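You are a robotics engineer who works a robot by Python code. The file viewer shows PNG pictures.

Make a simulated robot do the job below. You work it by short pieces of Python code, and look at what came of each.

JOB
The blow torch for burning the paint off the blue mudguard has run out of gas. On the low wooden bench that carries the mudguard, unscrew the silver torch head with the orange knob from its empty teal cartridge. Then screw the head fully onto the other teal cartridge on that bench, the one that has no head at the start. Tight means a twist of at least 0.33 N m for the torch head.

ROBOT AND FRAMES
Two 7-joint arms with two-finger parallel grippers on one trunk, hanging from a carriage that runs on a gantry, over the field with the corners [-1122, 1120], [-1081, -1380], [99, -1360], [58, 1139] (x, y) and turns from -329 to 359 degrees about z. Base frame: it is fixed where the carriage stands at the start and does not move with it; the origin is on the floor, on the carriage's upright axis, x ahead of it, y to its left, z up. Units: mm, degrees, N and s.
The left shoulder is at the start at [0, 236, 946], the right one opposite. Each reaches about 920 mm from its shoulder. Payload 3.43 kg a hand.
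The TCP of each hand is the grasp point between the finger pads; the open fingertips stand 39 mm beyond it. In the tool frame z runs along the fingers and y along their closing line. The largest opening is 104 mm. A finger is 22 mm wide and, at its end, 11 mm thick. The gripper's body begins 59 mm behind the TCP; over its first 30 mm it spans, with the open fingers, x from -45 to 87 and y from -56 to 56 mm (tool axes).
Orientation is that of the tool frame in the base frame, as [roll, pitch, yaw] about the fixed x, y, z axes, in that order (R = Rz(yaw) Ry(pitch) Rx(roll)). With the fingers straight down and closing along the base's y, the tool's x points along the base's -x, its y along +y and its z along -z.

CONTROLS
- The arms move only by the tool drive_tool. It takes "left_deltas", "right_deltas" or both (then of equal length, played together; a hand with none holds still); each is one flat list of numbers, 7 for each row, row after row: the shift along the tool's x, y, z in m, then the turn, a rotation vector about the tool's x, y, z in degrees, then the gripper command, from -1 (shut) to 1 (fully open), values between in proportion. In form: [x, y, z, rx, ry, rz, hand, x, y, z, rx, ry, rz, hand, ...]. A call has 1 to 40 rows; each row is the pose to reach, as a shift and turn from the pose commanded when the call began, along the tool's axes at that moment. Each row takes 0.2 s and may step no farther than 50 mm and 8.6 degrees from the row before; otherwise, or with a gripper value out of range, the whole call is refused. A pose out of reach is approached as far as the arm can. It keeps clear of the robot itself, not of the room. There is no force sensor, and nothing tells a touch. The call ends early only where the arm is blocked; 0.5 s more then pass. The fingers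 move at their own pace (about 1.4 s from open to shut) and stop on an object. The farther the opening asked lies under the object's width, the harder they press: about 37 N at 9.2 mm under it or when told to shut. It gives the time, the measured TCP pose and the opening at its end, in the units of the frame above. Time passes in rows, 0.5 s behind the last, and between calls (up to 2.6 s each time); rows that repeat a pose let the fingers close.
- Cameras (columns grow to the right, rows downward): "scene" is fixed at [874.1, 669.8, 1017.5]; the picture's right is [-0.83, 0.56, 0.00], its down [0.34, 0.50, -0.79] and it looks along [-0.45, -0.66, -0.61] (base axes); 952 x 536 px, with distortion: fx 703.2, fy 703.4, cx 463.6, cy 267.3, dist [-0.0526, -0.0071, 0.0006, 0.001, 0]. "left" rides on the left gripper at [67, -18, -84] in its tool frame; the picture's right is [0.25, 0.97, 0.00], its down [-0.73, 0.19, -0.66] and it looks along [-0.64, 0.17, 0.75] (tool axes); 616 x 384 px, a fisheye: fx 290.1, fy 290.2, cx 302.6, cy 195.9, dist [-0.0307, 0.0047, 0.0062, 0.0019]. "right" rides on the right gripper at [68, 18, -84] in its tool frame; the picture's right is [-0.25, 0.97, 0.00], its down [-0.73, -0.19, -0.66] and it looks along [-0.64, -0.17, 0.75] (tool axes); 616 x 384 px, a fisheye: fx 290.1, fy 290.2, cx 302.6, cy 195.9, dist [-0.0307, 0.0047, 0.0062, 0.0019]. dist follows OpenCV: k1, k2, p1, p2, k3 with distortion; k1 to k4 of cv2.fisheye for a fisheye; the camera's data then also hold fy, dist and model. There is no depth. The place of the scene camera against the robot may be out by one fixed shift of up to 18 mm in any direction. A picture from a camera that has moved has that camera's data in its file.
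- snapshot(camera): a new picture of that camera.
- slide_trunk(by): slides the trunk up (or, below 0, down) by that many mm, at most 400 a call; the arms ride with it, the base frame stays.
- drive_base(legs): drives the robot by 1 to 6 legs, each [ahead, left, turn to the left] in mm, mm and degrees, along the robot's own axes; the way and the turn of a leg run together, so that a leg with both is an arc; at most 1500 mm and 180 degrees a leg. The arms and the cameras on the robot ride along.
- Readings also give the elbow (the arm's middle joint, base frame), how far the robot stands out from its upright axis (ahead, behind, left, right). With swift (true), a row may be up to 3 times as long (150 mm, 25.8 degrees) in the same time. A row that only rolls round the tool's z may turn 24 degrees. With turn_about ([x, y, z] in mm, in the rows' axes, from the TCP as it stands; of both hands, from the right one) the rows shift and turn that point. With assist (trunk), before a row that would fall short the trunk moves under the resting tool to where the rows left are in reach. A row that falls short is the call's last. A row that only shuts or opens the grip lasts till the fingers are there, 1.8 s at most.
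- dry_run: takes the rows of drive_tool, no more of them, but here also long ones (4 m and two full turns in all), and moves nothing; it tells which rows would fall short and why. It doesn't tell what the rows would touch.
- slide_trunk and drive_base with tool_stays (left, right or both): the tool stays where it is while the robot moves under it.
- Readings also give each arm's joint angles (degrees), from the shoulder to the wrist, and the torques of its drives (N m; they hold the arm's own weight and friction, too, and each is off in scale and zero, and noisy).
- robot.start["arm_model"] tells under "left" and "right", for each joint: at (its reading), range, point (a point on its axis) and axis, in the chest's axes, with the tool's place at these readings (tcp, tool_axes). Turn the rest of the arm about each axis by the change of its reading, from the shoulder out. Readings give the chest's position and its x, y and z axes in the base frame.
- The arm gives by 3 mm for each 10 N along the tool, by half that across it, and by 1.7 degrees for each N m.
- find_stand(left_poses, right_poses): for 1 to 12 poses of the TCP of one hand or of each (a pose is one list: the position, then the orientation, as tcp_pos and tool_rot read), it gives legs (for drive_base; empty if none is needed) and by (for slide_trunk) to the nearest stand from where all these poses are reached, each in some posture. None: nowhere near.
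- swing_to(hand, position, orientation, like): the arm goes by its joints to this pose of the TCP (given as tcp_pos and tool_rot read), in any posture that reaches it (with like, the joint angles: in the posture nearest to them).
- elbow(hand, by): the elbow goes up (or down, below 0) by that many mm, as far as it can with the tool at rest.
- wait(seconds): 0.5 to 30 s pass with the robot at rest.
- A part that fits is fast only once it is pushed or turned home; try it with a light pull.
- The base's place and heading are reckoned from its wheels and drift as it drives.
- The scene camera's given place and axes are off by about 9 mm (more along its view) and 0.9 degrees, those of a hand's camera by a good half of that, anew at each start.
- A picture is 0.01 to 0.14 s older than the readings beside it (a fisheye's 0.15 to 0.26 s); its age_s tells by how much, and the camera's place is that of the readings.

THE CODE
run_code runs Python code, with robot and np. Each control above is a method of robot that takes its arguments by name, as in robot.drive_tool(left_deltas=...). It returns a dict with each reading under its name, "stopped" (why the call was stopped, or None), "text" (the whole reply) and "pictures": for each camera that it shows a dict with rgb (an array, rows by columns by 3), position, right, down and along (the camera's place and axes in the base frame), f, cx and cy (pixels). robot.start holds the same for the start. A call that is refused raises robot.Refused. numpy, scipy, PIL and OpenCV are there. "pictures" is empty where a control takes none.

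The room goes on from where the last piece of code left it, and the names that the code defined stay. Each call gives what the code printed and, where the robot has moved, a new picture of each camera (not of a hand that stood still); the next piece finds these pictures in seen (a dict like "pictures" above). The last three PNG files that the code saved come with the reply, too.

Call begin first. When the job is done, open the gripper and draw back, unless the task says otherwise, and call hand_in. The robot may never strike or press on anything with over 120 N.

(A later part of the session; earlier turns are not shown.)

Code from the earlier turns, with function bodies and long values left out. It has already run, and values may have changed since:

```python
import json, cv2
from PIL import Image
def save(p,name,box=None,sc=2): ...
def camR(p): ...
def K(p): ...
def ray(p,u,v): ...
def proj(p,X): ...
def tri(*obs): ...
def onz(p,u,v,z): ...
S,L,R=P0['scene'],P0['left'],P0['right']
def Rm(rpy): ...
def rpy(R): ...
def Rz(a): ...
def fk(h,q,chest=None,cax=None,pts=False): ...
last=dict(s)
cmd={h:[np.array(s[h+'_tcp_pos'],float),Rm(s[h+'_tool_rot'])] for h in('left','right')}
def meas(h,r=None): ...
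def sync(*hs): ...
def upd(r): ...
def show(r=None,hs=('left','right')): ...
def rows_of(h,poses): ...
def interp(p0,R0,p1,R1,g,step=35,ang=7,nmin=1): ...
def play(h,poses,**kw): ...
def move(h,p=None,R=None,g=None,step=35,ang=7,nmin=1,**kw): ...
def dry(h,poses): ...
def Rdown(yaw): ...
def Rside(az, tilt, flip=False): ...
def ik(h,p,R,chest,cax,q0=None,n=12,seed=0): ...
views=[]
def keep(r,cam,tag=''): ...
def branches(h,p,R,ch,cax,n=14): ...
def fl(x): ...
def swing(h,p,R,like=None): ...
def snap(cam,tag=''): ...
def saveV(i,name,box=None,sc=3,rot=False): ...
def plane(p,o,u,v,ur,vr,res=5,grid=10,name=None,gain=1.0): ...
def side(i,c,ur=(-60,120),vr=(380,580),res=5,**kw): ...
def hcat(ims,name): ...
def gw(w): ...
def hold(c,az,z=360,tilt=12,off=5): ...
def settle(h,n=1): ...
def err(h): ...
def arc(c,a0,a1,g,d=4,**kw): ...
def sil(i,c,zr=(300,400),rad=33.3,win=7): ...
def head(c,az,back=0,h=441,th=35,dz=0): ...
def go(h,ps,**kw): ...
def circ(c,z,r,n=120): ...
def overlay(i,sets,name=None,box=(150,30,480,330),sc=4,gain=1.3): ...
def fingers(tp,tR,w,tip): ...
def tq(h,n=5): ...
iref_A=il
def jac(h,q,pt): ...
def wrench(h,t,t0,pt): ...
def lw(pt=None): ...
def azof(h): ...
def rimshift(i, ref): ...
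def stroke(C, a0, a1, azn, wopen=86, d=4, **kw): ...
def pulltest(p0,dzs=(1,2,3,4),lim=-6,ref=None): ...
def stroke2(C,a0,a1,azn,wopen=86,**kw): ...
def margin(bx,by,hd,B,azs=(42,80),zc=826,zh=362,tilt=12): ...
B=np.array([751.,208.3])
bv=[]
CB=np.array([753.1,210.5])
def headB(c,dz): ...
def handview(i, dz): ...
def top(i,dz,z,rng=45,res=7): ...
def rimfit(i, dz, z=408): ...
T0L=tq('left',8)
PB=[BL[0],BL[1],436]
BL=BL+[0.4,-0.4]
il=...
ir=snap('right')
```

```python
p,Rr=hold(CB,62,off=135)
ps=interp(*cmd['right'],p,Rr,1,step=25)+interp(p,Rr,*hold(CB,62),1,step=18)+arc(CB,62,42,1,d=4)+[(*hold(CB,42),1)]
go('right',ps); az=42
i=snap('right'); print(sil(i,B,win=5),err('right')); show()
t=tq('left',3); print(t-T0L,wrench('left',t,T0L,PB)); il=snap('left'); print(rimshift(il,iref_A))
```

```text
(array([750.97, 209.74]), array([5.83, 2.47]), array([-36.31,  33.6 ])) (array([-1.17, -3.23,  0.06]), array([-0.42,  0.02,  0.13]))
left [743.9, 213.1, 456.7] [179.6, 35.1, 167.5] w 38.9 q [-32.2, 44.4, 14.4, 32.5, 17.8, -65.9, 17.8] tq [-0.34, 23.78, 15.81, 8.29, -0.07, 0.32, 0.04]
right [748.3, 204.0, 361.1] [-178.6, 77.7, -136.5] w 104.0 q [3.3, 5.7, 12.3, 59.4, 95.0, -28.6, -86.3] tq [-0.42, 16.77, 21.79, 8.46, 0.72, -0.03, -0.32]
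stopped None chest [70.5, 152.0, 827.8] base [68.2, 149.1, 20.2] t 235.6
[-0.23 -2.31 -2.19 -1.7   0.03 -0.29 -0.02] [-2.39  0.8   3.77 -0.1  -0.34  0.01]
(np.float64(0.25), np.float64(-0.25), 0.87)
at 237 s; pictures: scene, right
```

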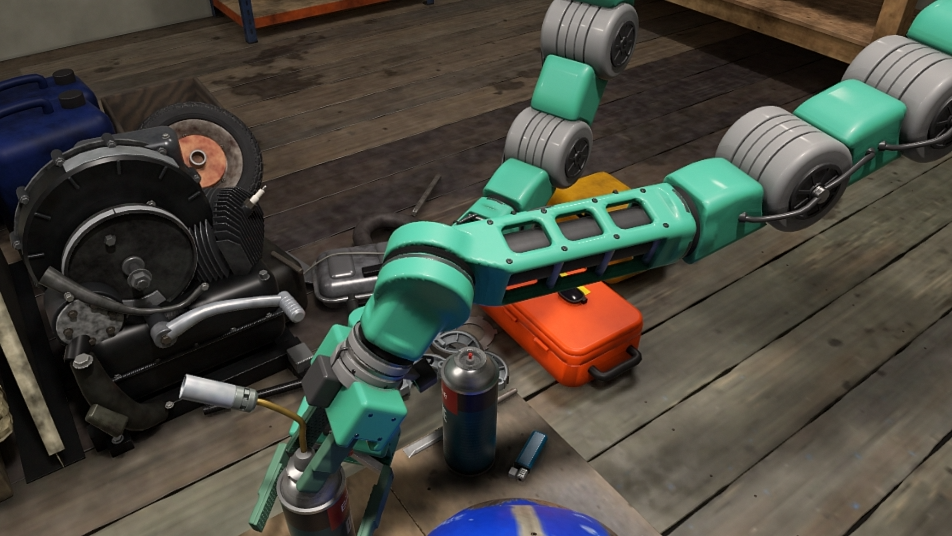

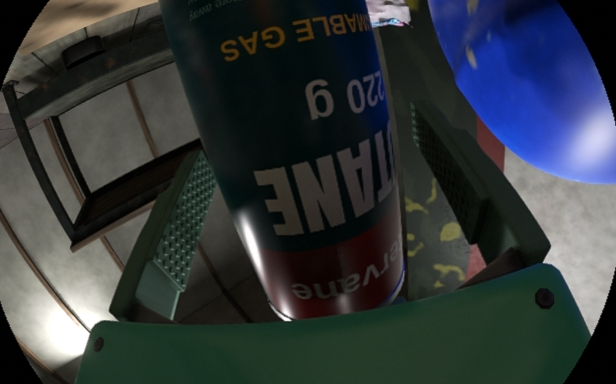

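```python
CB=np.array([753.1,211.7]); PA=PB
move('right',*hold(CB,42),g=gw(76),nmin=3); move('right',g=gw(64),nmin=2); move('right',g=-1,nmin=2)
def state(tag=''):
    t=np.array(last['left_joint torques']); il=snap('left'); rs=rimshift(il,iref_A)
    print(tag,'j7 %.2f'%(t[6]-T0L[6]),'F',wrench('left',t,T0L,PB)[:3],'rim %.2f %.2f'%rs[:2],'azL %.1f azR %.1f'%(azof('left'),azof('right')),'w',last['left_grip_width'],last['right_grip_width'])
    return t[6]-T0L[6]
state('closed'); turnB=0
for a in (48,54,60,66,72):
    r=play('right',arc(CB,az,a,-1,d=3)); turnB+=a-az; az=a
    j=state(str(turnB))
    if r['stopped'] or abs(j)>0.35: break
saveV(len(views)-1,'b.png',(170,30,450,300),3)
```

```text
closed j7 0.03 F [0.54 1.   3.42] rim 0.25 -0.25 azL -11.7 azR 42.1 w 38.9 67.9
6 j7 -0.03 F [ 0.51 -1.32  3.54] rim 0.25 -0.25 azL -11.9 azR 47.9 w 38.9 67.9
12 j7 -0.11 F [ 3.84 -2.76  2.69] rim 0.25 -0.25 azL -12.0 azR 54.2 w 38.9 67.9
18 j7 -0.12 F [-6.   -1.18  4.37] rim 0.25 -0.25 azL -12.1 azR 60.1 w 38.9 67.9
24 j7 -0.11 F [ 6.08 -2.92  1.87] rim 0.25 -0.25 azL -12.0 azR 66.2 w 38.9 67.9
30 j7 -0.11 F [ 2.9  -1.44  2.62] rim 0.25 -0.25 azL -11.9 azR 72.2 w 38.9 67.9
at 246 s; pictures: scene, right, b.png
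```

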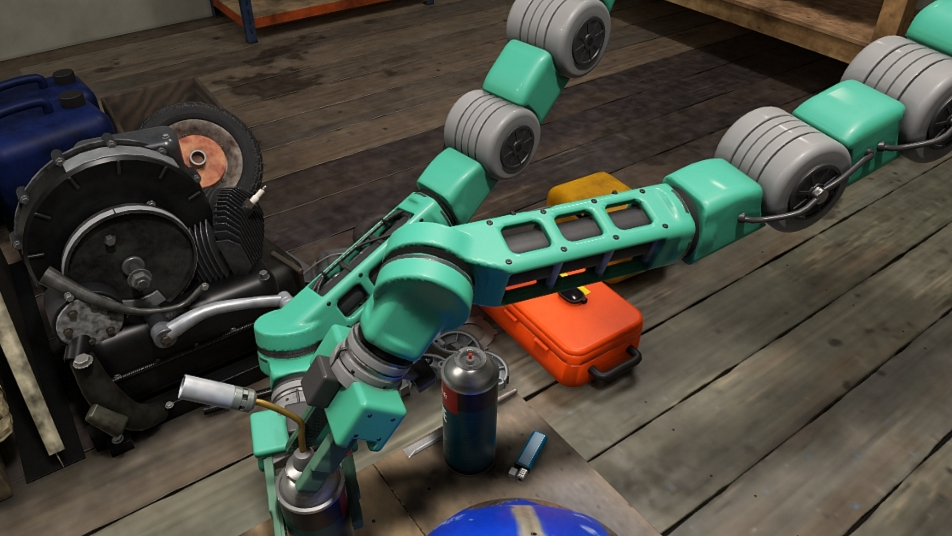

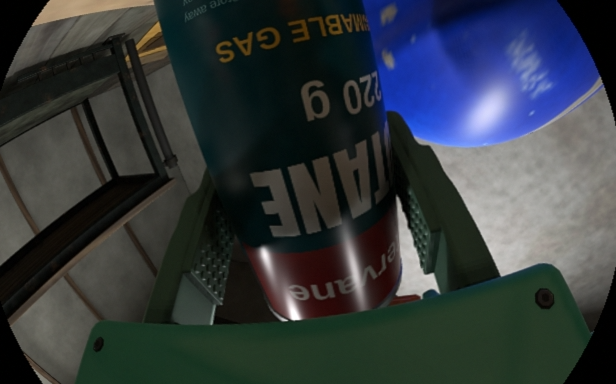

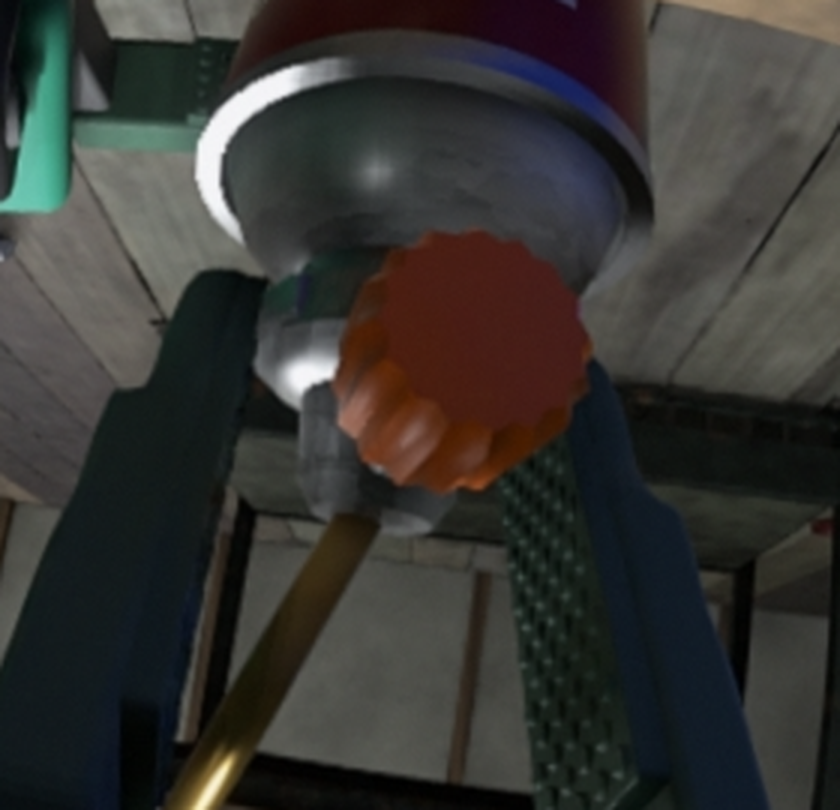

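```python
def regrip(C,a0):
    global az
    r=play('right',[(*hold(C,az),gw(86))]*2+arc(C,az,a0,gw(86),d=5)+[(*hold(C,a0),gw(86))]*2); az=a0
    if r['stopped']: return r
    return play('right',[(*hold(C,a0),gw(74)),(*hold(C,a0),gw(64)),(*hold(C,a0),-1),(*hold(C,a0),-1)])
done=False
for k in range(3):
    r=regrip(CB,42); state('closed')
    if r['stopped']: break
    for a in (48,54,60,66,72):
        r=play('right',arc(CB,az,a,-1,d=3)); turnB+=a-az; az=a
        j=state(str(turnB))
        if r['stopped'] or abs(j)>0.25: done=True;break
    if done: break
saveV(len(views)-1,'b.png',(170,30,450,300),3)
```

```text
closed j7 0.03 F [-3.74 -0.1   3.76] rim 0.00 0.00 azL -11.9 azR 42.4 w 38.9 67.5
36 j7 -0.02 F [-8.73  1.47  5.09] rim 0.00 0.00 azL -11.5 azR 48.3 w 38.9 67.5
42 j7 -0.08 F [-7.81  0.48  5.13] rim 0.00 0.00 azL -11.9 azR 54.2 w 38.9 67.5
48 j7 -0.02 F [-4.06  0.38  4.25] rim 0.00 0.25 azL -11.7 azR 60.2 w 38.9 67.5
54 j7 -0.08 F [-6.7   0.31  4.97] rim 0.00 0.25 azL -11.7 azR 66.4 w 38.9 67.5
60 j7 -0.11 F [-8.9   1.48  5.64] rim 0.00 0.25 azL -11.9 azR 72.1 w 38.9 67.5
closed j7 0.03 F [ 1.66 -0.12  3.62] rim 0.00 0.25 azL -11.8 azR 42.4 w 38.9 68.0
66 j7 -0.08 F [ 2.71 -0.67  3.08] rim 0.00 0.25 azL -12.0 azR 48.0 w 38.9 68.0
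72 j7 -0.18 F [ 3.21 -0.47  2.82] rim 0.00 0.25 azL -11.9 azR 53.8 w 38.9 68.0
78 j7 -0.15 F [2.64 0.08 3.08] rim 0.00 0.25 azL -11.4 azR 59.8 w 38.9 68.0
84 j7 -0.29 F [-4.37  1.59  4.17] rim 0.00 0.50 azL -11.0 azR 65.7 w 38.9 68.0
at 262 s; pictures: scene, right, b.png
```

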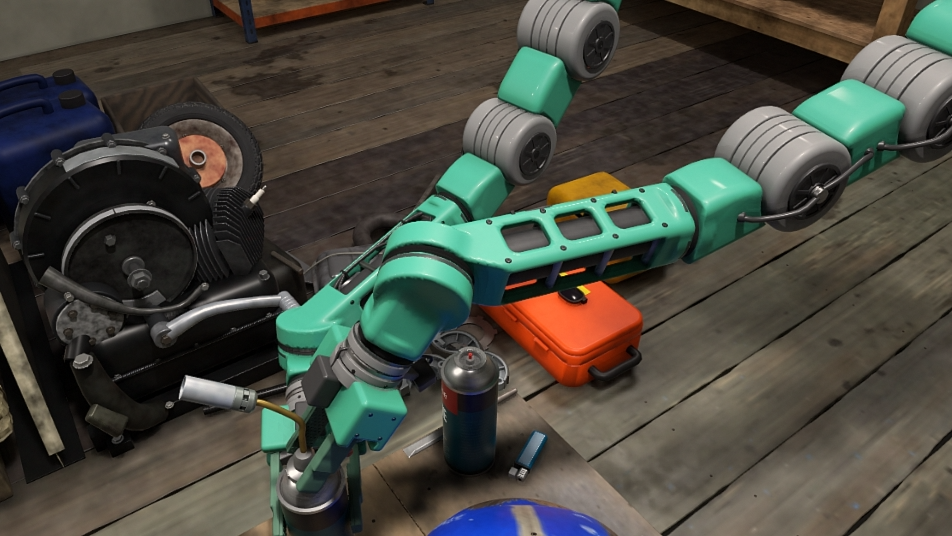

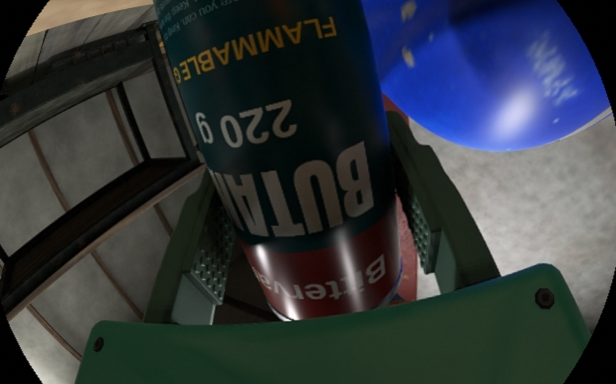

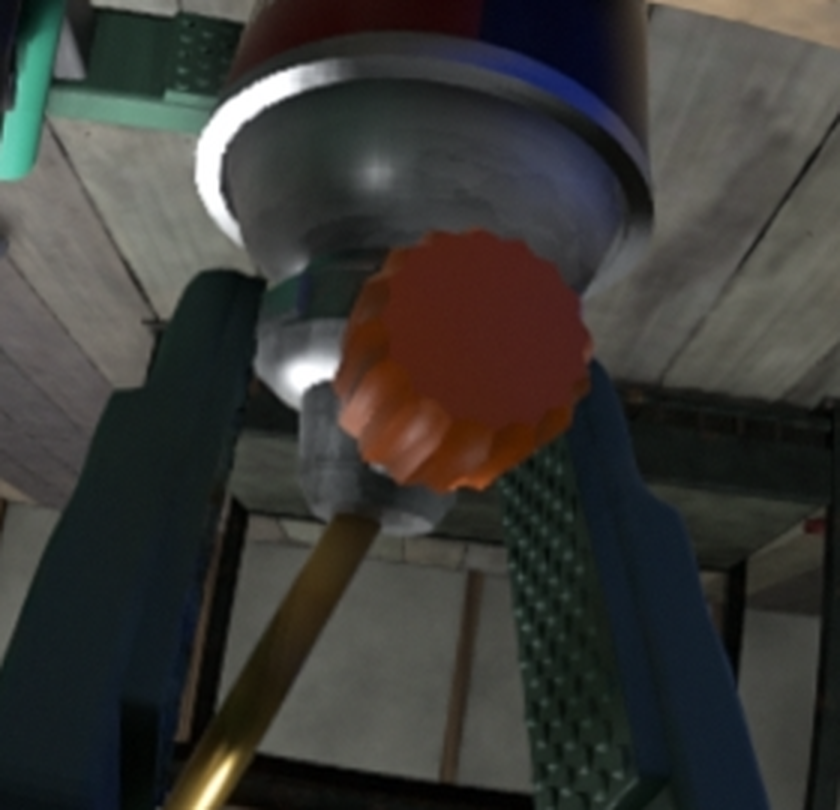

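```python
r=regrip(CB,46)
Tb=tq('left',6); print('base',Tb-T0L)
def tw(n=3):
    L=[];Rr=[]
    for _ in range(n):
        r=upd(robot.wait(seconds=0.5)); L.append(r['left_joint torques']); Rr.append(r['right_joint torques'])
    return np.mean(L,0),np.mean(Rr,0)
log=[]
for a in np.arange(48,73,2.):
    r=play('right',arc(CB,az,a,-1,d=2)); turnB+=a-az; az=a
    tl,tr=tw(); d=tl-T0L; w=wrench('left',tl,T0L,PB); log.append((turnB,tl,tr))
    print(turnB,'j7 %.2f -> %.2f Nm'%(d[6],-d[6]/np.cos(np.radians(35))),'dq',d[[0,4,5]],'W',w,'azL %.1f azR %.1f'%(azof('left'),azof('right')),'R',tr[[0,4,5,6]])
    if r['stopped'] or d[6]<-0.44: break
state('end'); saveV(len(views)-1,'b.png',(170,30,450,300),3)
```

```text
base [-0.14 -2.17 -2.2  -1.6   0.07 -0.05  0.02]
86.0 j7 -0.23 -> 0.29 Nm dq [-0.07  0.05 -0.22] W [-3.24  0.32  4.09  0.04 -0.29  0.35] azL -11.1 azR 47.8 R [-1.55  0.95 -0.89 -0.41]
88.0 j7 -0.22 -> 0.27 Nm dq [-0.28  0.11 -0.2 ] W [ 1.09 -0.33  3.03  0.19  0.39  0.35] azL -11.0 azR 49.7 R [-1.85  0.9  -1.02 -0.4 ]
90.0 j7 -0.26 -> 0.31 Nm dq [-0.44  0.06 -0.17] W [-3.8   0.97  4.22 -0.07 -0.34  0.31] azL -11.2 azR 51.8 R [-1.92  1.03 -1.06 -0.41]
92.0 j7 -0.26 -> 0.32 Nm dq [-0.22  0.05 -0.15] W [-2.67  0.38  3.86  0.04 -0.13  0.36] azL -11.1 azR 53.5 R [-1.94  1.08 -1.02 -0.46]
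94.0 j7 -0.32 -> 0.39 Nm dq [-0.22  0.11 -0.2 ] W [-3.42  0.36  3.91  0.09 -0.33  0.5 ] azL -11.0 azR 55.7 R [-1.87  1.18 -1.15 -0.46]
96.0 j7 -0.39 -> 0.47 Nm dq [-0.51 -0.01 -0.26] W [-3.58  0.86  3.69 -0.14 -0.39  0.43] azL -11.2 azR 57.3 R [-1.95  1.05 -1.08 -0.46]
98.0 j7 -0.37 -> 0.45 Nm dq [-0.66  0.04 -0.43] W [-1.48  0.63  3.27 -0.1  -0.27  0.42] azL -11.2 azR 59.6 R [-1.28  0.97 -0.71 -0.42]
100.0 j7 -0.36 -> 0.44 Nm dq [-1.03  0.19 -0.24] W [-3.78  1.56  3.77 -0.09 -0.51  0.45] azL -10.9 azR 61.3 R [-1.88  1.26 -0.83 -0.51]
102.0 j7 -0.35 -> 0.43 Nm dq [-0.94  0.24 -0.39] W [-0.03  0.57  3.15  0.1  -0.07  0.51] azL -11.2 azR 63.8 R [-1.2   1.43 -0.54 -0.45]
104.0 j7 -0.24 -> 0.30 Nm dq [-0.6  -0.05 -0.45] W [-1.57  0.88  3.3  -0.23 -0.29  0.18] azL -11.2 azR 65.6 R [-0.98  1.03 -0.2  -0.37]
106.0 j7 -0.41 -> 0.50 Nm dq [-1.63  0.4  -0.38] W [-2.25  1.85  3.41  0.   -0.53  0.58] azL -10.9 azR 67.5 R [-1.43  1.27 -0.44 -0.49]
108.0 j7 -0.39 -> 0.48 Nm dq [-1.55  0.23 -0.27] W [-3.21  2.15  3.07 -0.19 -0.54  0.43] azL -11.2 azR 69.5 R [-2.    1.01 -0.7  -0.41]
110.0 j7 -0.41 -> 0.50 Nm dq [-1.53  0.21 -0.23] W [-2.39  1.92  2.65 -0.16 -0.37  0.44] azL -11.1 azR 71.3 R [-1.87  0.88 -0.71 -0.45]
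end j7 -0.35 F [1.15 1.7  1.9 ] rim 0.00 0.00 azL -11.1 azR 71.3 w 38.9 68.0
at 296 s; pictures: scene, right, b.png
```

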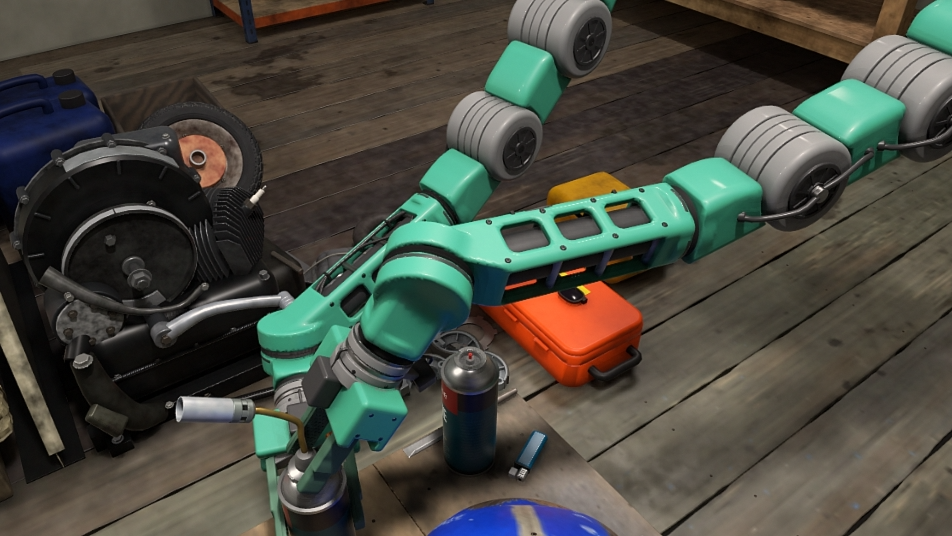

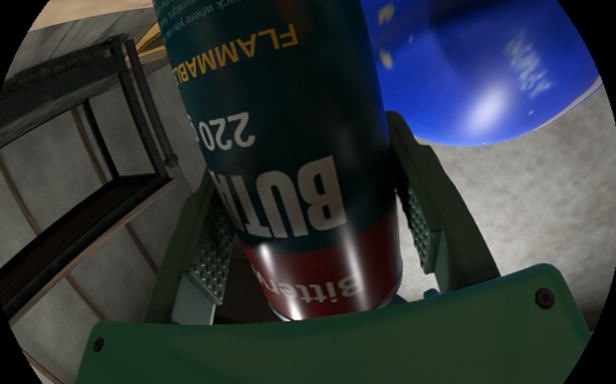

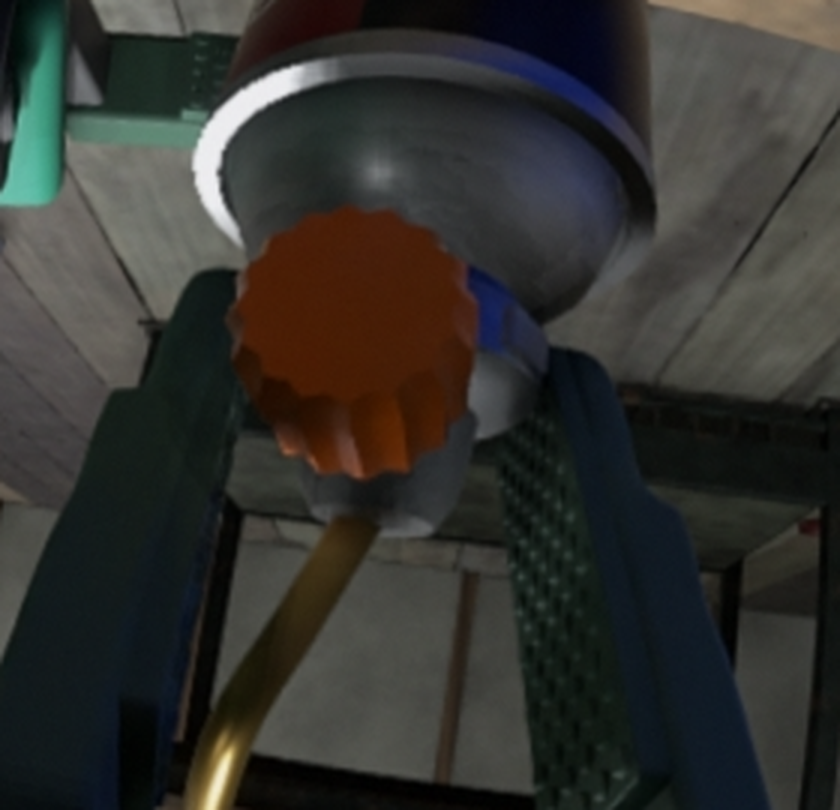

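```python
tl1,tr1=tw(8); aL1,aR1=azof('left'),azof('right')
move('right',g=gw(80),nmin=2)
tl0,tr0=tw(8); aL0,aR0=azof('left'),azof('right')
print('left  Mz',wrench('left',tl1,tl0,PB),'j7',(tl1-tl0)[6]/np.cos(np.radians(35)),'give',aL1-aL0)
print('right Mz',wrench('right',tr1,tr0,[CB[0],CB[1],360]),'give',aR1-aR0)
regrip(CB,58); state('closed')
for dz in (0,1.5,3,4):
    move('left',*headB(BL,dz)); t=tq('left',3); w=wrench('left',t,T0L,PB); il=snap('left')
    print(dz,w[:3],rimshift(il,iref_A),last['left_tcp_pos'][2],last['right_tcp_pos'][2])
    if w[2]<-6: break
move('left',*headB(BL,-0.5)); state('back')
```

```text
left  Mz [ 0.33  1.53 -0.12 -0.19  0.33  0.25] j7 -0.4196412648867505 give 0.626095337320228
right Mz [ 6.89 -0.94 -3.46  1.26 -0.17  0.83] give -1.1068163399845332
closed j7 -0.03 F [0.89 0.05 2.2 ] rim 0.00 0.00 azL -11.8 azR 58.8 w 38.9 67.5
0 [-2.27  0.18 -3.16] (np.float64(0.0), np.float64(0.0), 0.87) 455.6 360.5
1.5 [-0.53 -0.57 -6.94] (np.float64(0.0), np.float64(-0.25), 0.87) 457.8 362.4
back j7 0.08 F [-2.18  0.34 -5.7 ] rim 0.00 0.00 azL -11.8 azR 58.6 w 38.9 67.5
at 314 s; pictures: scene, right
```

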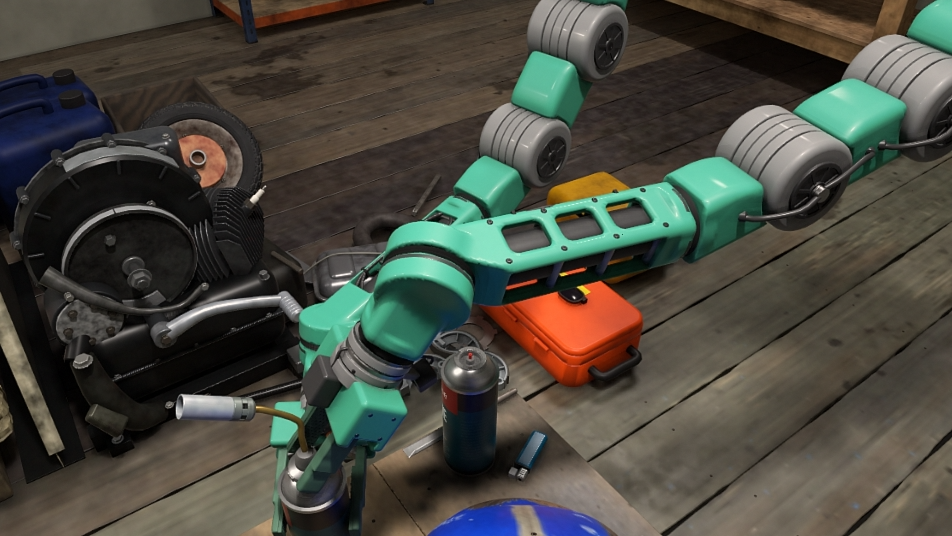

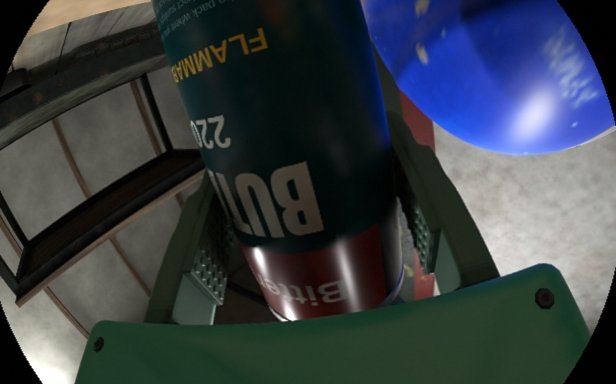

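```python
move('left',*headB(BL,-2.3),nmin=2); state('down')
regrip(CB,66); state('regrip')
move('left',g=gw(54),nmin=3)
move('left',*headB(BL,-1.5))
T0L=tq('left',6); print(T0L)
play('right',arc(CB,66,46,-1,d=3)+[(*hold(CB,46),-1)]); az=46
state('turned back'); saveV(len(views)-1,'a.png',(170,30,450,300),3)
```

```text
down j7 0.07 F [ 4.54 -1.86 -5.4 ] rim 0.00 -0.25 azL -12.1 azR 58.5 w 38.9 67.5
regrip j7 -0.08 F [-2.33 -0.56 -1.97] rim 0.00 -0.25 azL -12.0 azR 66.4 w 38.9 67.3
[ 0.11 25.31 17.65  9.63 -0.01  0.48  0.03]
turned back j7 -0.00 F [ 2.77 -0.71 -0.54] rim -1.50 -3.75 azL -12.0 azR 46.5 w 53.6 67.3
at 325 s; pictures: scene, right, left, a.png
```

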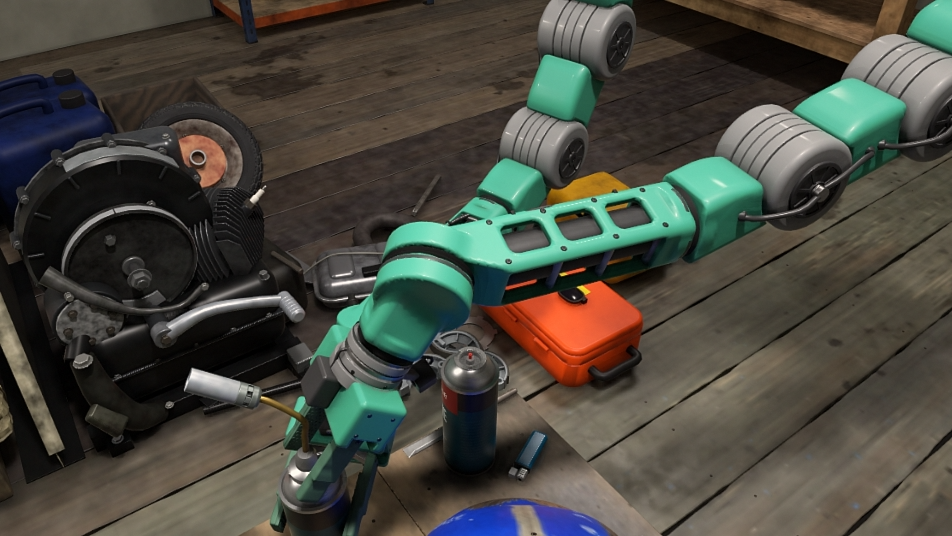

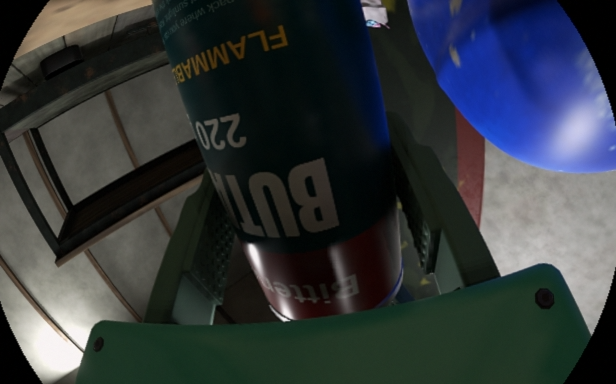

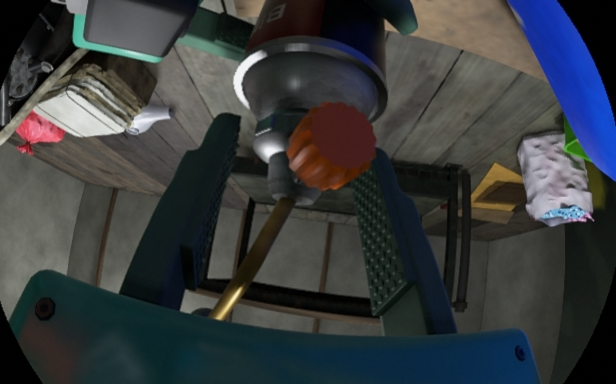

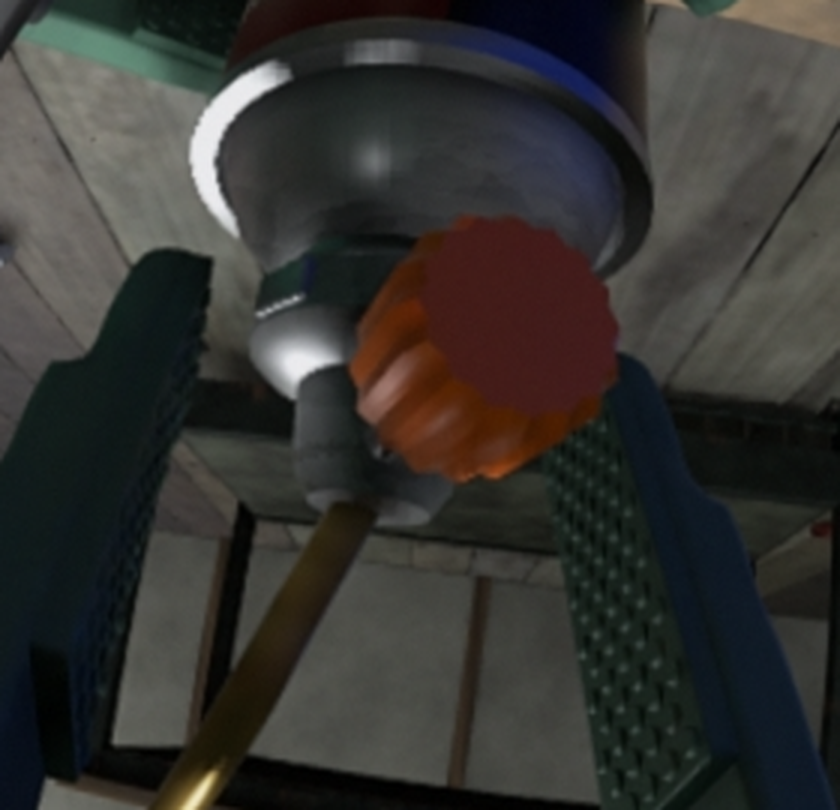

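```python
move('right',g=gw(80),nmin=2); state('free')
dzB=-1.5
for k in range(4):
    il=snap('left'); rs=rimshift(il,iref_A); print(dzB,rs,rimfit(il,0)[0],last['left_tcp_pos'])
    if rs[1]>0.2: break
    dzB-=min(1.5,max(0.7,(1-rs[1])/1.7)); move('left',*headB(BL,dzB))
saveV(il,'a.png',(170,30,450,300),3)
```

```text
free j7 -0.01 F [-0.28  0.11  0.05] rim -2.00 -4.75 azL -12.0 azR 46.5 w 53.6 79.8
-1.5 (np.float64(-2.0), np.float64(-4.75), 0.82) [ 1.03 -2.19] [743.3, 213.7, 457.8]
-3.0 (np.float64(-2.5), np.float64(-2.5), 0.79) [ 2.74 -2.44] [744.4, 212.9, 456.3]
-4.5 (np.float64(-1.75), np.float64(-0.5), 0.77) [ 4.03 -2.15] [743.3, 214.2, 453.6]
-5.382352941176471 (np.float64(-1.5), np.float64(2.75), 0.72) [ 6.56 -2.04] [743.9, 213.0, 453.4]
at 328 s; pictures: scene, right, left, a.png
```

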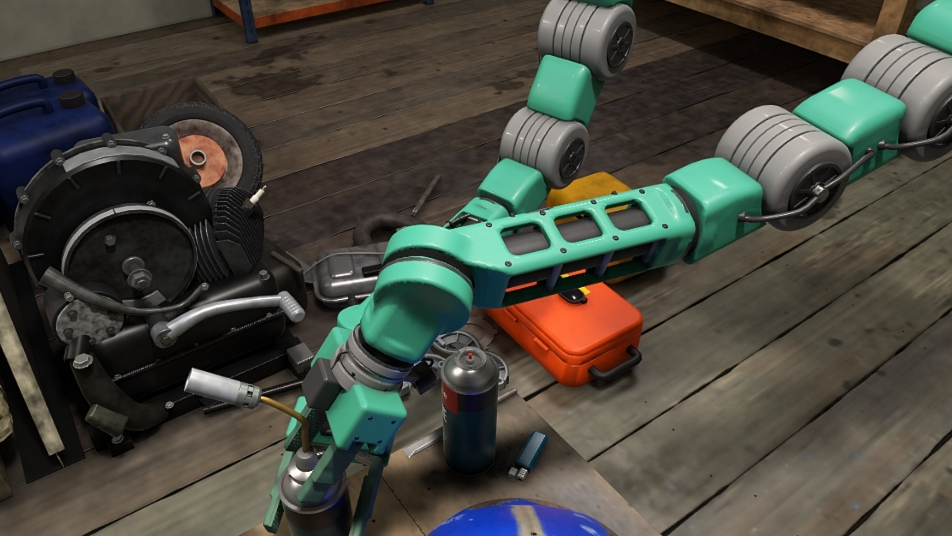

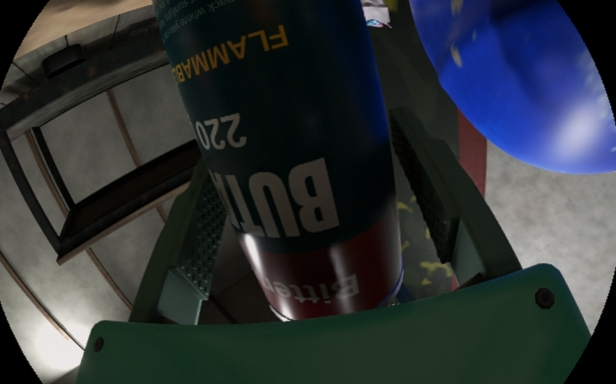

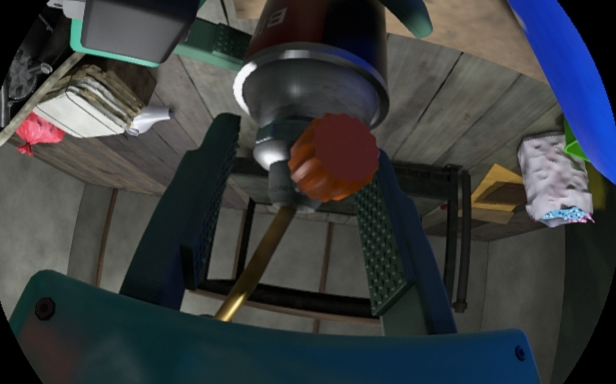

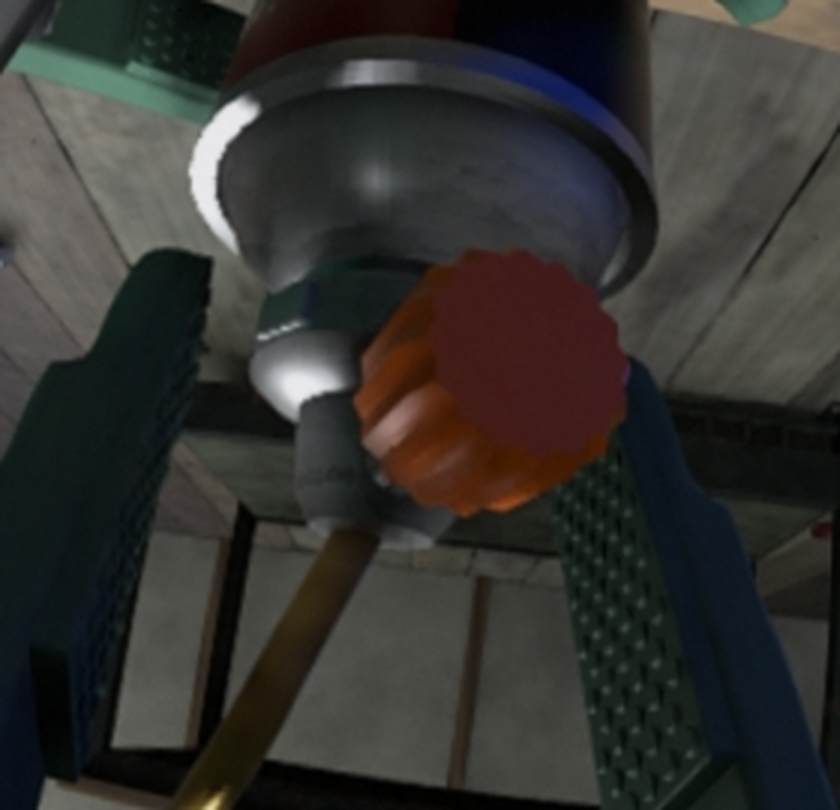

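```python
BL=BL+[-0.1,-0.7]
move('left',*headB(BL,dzB)); T0L=tq('left',6); print(T0L)
move('left',g=gw(36),nmin=2); move('left',g=-1,nmin=2)
move('right',g=gw(64),nmin=2); move('right',g=-1,nmin=2)
def knob(i):
    im=views[i]['rgb'].astype(float)[90:210,240:400]; m=(im[...,0]>1.6*im[...,1])&(im[...,0]>1.5*im[...,2])&(im[...,0]>35)
    n,lab,st,c=cv2.connectedComponentsWithStats(m.astype('uint8')); k=1+np.argmax(st[1:,4]); return c[k]+[240,90]
state('closed'); k0=len(views)-1; print(knob(k0))
for a in (47.5,49,50.5,52,54,56,58):
    r=play('right',arc(CB,az,a,-1,d=2)); az=a
    tl=np.array(last['left_joint torques']); tl2,_=tw(2); tl=(tl+2*tl2)/3; d=tl-T0L; w=wrench('left',tl,T0L,PB); il=snap('left')
    print(a,'j7 %.2f -> %.2f Nm'%(d[6],-d[6]/np.cos(np.radians(35))),'W',w,'azL %.1f azR %.1f'%(azof('left'),azof('right')),'knob',knob(il),last['left_grip_width'])
    if r['stopped'] or d[6]<-0.6: break
hcat([Image.fromarray(views[k]['rgb']).crop((210,0,410,220)).resize((600,660),Image.LANCZOS) for k in (k0,il)],'a.png')
```

```text
[ 0.16 25.27 17.57  9.66 -0.01  0.48  0.02]
closed j7 -0.03 F [-0.87  0.83  0.05] rim -2.25 6.75 azL -12.1 azR 46.4 w 38.9 67.7
[334.62 163.73]
47.5 j7 -0.38 -> 0.47 Nm W [-0.19  0.23  0.36 -0.02 -0.25  0.48] azL -11.3 azR 47.3 knob [334.84 163.15] 38.9
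49 j7 -0.54 -> 0.66 Nm W [ 1.04 -1.46  0.03 -0.11  0.03  0.58] azL -11.1 azR 48.3 knob [333.21 162.58] 38.9
50.5 j7 -0.58 -> 0.70 Nm W [ 2.95 -2.3  -0.32 -0.03  0.25  0.65] azL -11.1 azR 49.8 knob [330.19 161.28] 38.9
52 j7 -0.66 -> 0.81 Nm W [ 2.93 -1.72  0.12  0.02  0.32  0.77] azL -11.0 azR 51.2 knob [327.68 160.6 ] 38.9
at 343 s; pictures: scene, right, left, a.png
```

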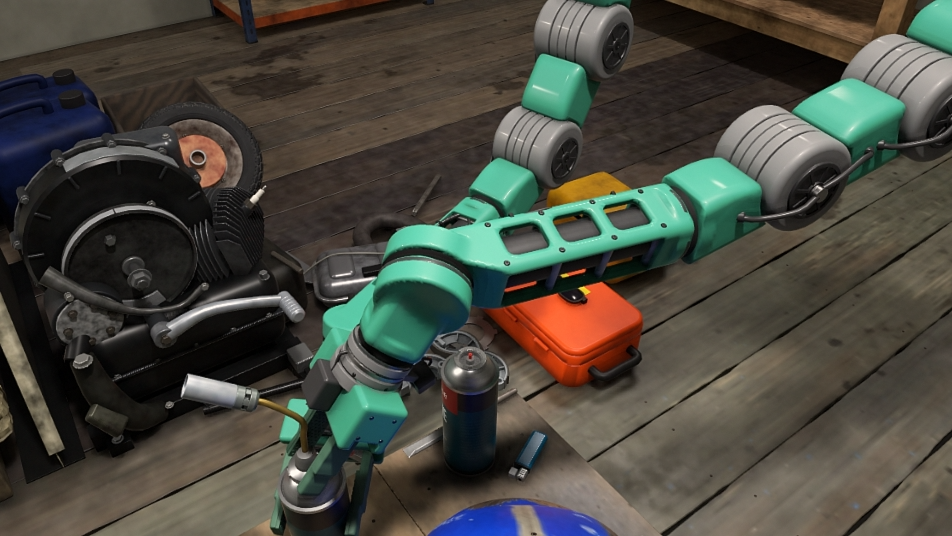

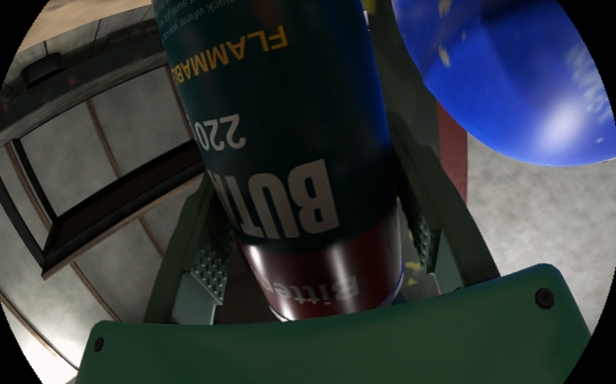

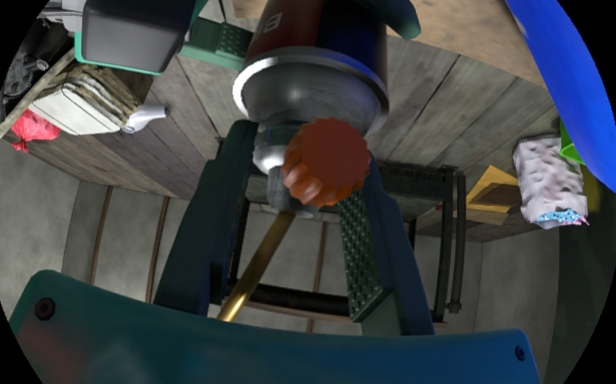

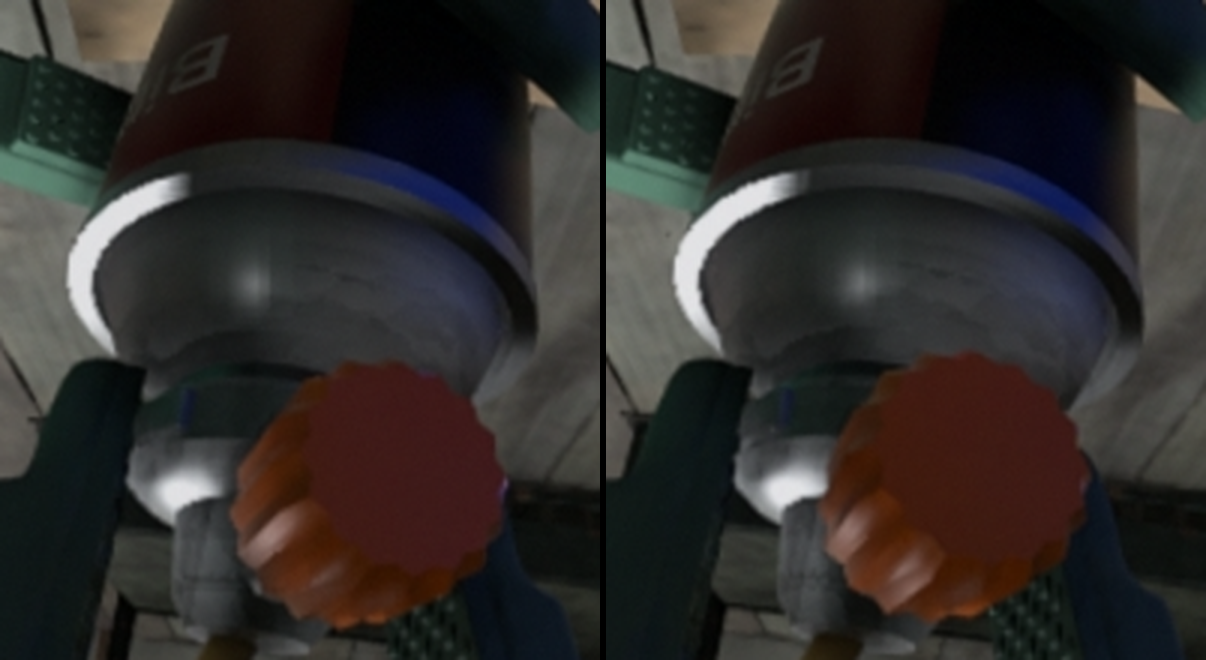

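```python
move('right',g=gw(80),nmin=2)
move('right',g=gw(64),nmin=2)
move('left',g=gw(50),nmin=2)
p,Rr=cmd['left']; p=p.copy()
move('left',p-8*Rr[:,2],g=gw(60),step=4)
move('left',p-100*Rr[:,2],g=gw(64),step=15)
ps=interp(*cmd['left'],[600,300,590],Rr,gw(64),step=25); go('left',ps); show()
```

```text
left [602.3, 298.7, 592.3] [180.0, 35.1, 167.8] w 63.7 q [-25.8, 4.0, 45.6, 73.6, 37.9, -107.2, 28.7] tq [0.34, 16.86, 16.46, 8.96, 0.14, 0.4, 0.05]
right [747.4, 205.5, 358.5] [-180.0, 78.0, -127.6] w 68.2 q [7.0, 11.5, 9.4, 54.8, 100.2, -44.6, -86.4] tq [-0.27, 17.89, 22.05, 8.06, 1.08, 0.14, -0.36]
stopped None chest [70.1, 151.6, 830.2] base [68.2, 149.1, 20.2] t 350.6
at 351 s; pictures: scene, left
```

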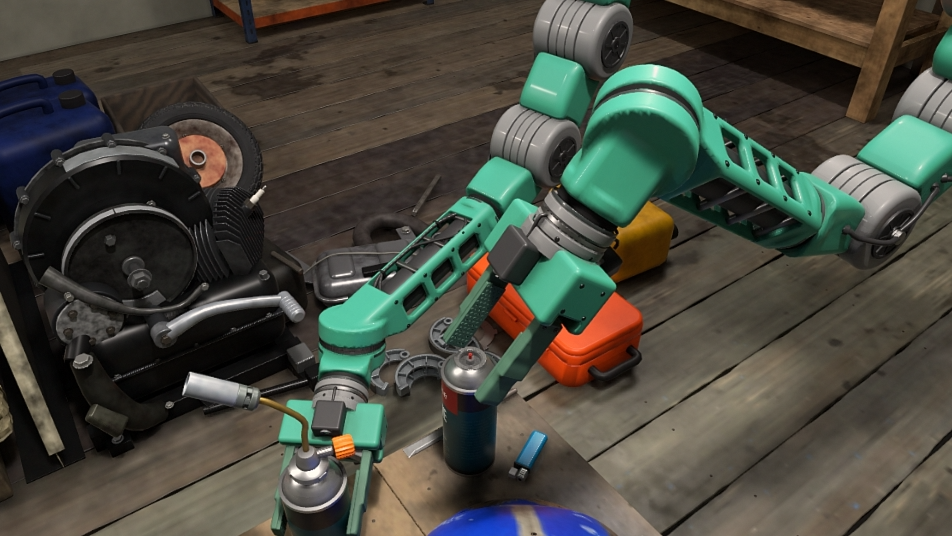

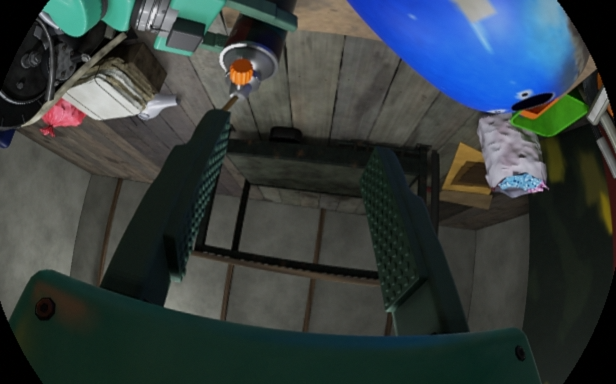

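```python
play('right',arc(CB,52,42,gw(62),d=3)+[(*hold(CB,42),gw(62))]); az=42
for k in range(3):
    r=play('right',[(*hold(CB,42),gw(86))]*2+arc(CB,42,71,gw(86),d=5)+[(*hold(CB,71),gw(86))]*2)
    if r['stopped']: break
    r=play('right',[(*hold(CB,71),gw(74)),(*hold(CB,71),gw(62)),(*hold(CB,71),gw(62))])
    r=play('right',arc(CB,71,42,gw(62),d=3)+[(*hold(CB,42),gw(62))])
    if r['stopped']: break
move('right',g=gw(80),nmin=2); move('right',g=1,nmin=2)
play('right',arc(CB,42,60,1,d=4)+[(*hold(CB,60),1)]); az=60
i=snap('right'); print(sil(i,B,win=5)); show()
hcat([side(k,B,(-48,48),(300,440),4,gain=1.6) for k in (bv[0],i)],'a.png')
```

```text
(array([747.73, 207.42]), array([2.4 , 1.89]), array([-38.64,  34.07]))
left [600.6, 297.8, 591.7] [179.9, 34.9, 167.8] w 63.7 q [-25.8, 4.0, 45.7, 73.5, 37.9, -107.2, 28.7] tq [0.25, 17.67, 16.29, 8.65, 0.1, 0.43, 0.04]
right [748.2, 204.4, 358.6] [-179.5, 77.8, -118.9] w 103.8 q [9.6, 17.9, 6.6, 49.6, 102.9, -56.7, -85.7] tq [-0.51, 19.21, 22.73, 8.07, 1.14, 0.06, -0.3]
stopped None chest [69.5, 151.9, 829.7] base [68.2, 149.1, 20.2] t 378.4
at 378 s; pictures: scene, right, a.png
```

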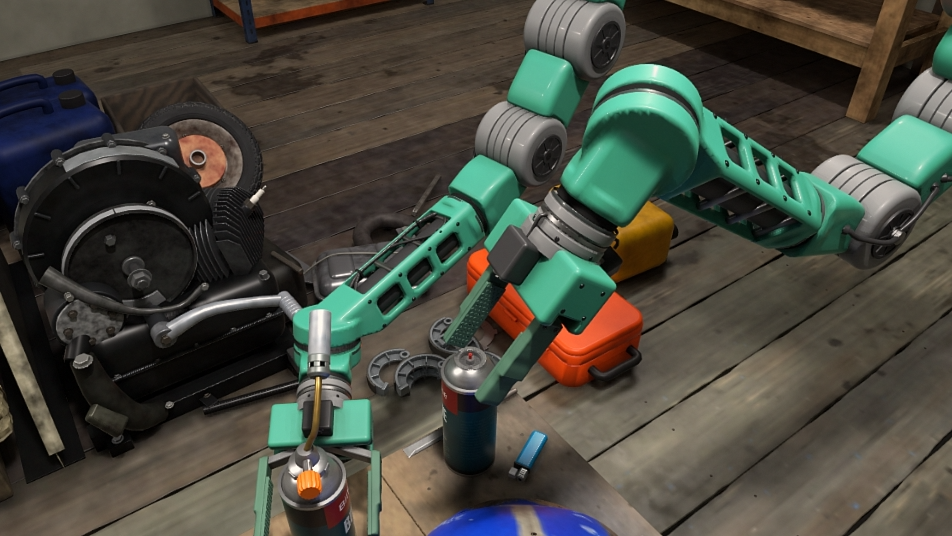

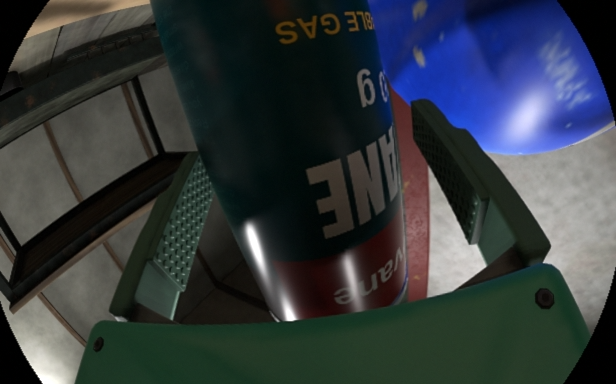

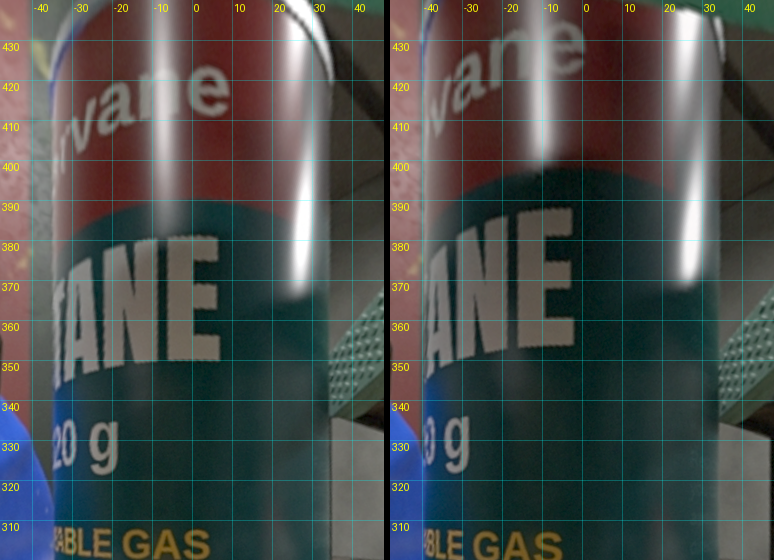

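```python
move('right',*hold(CB,60,off=170),step=20)
go('right',interp(*cmd['right'],[655,10,460],Rside(62,25,True),1,step=20))
ir=snap('right','final')
go('left',interp(*cmd['left'],[500,380,620],cmd['left'][1],1,step=25))
go('right',interp(*cmd['right'],[590,-90,500],Rside(60,25,True),1,step=25))
robot.wait(seconds=3); show()
side(ir,[748,207],(-70,70),(380,580),5,gain=1.5,name='a.png')
sc=snap('scene')
hcat([Image.fromarray(p['rgb']).crop((240,250,640,536)).resize((720,515),Image.LANCZOS) for p in (S,views[sc])],'b.png')
```

```text
left [500.1, 379.1, 620.0] [180.0, 35.1, 167.8] w 103.9 q [-15.6, -15.7, 54.3, 93.0, 50.9, -120.7, 28.8] tq [0.08, 12.51, 14.72, 7.82, 0.14, 0.41, 0.06]
right [591.3, -93.5, 500.9] [-179.7, 65.0, -119.4] w 103.8 q [49.6, -19.0, 31.9, 91.8, 105.5, -118.0, -36.8] tq [-0.49, 10.8, 19.9, 7.89, 1.36, 0.76, -0.36]
stopped None chest [70.6, 151.1, 834.0] base [68.3, 149.1, 20.2] t 386.6
at 390 s; pictures: scene, right, left, a.png, b.png
```

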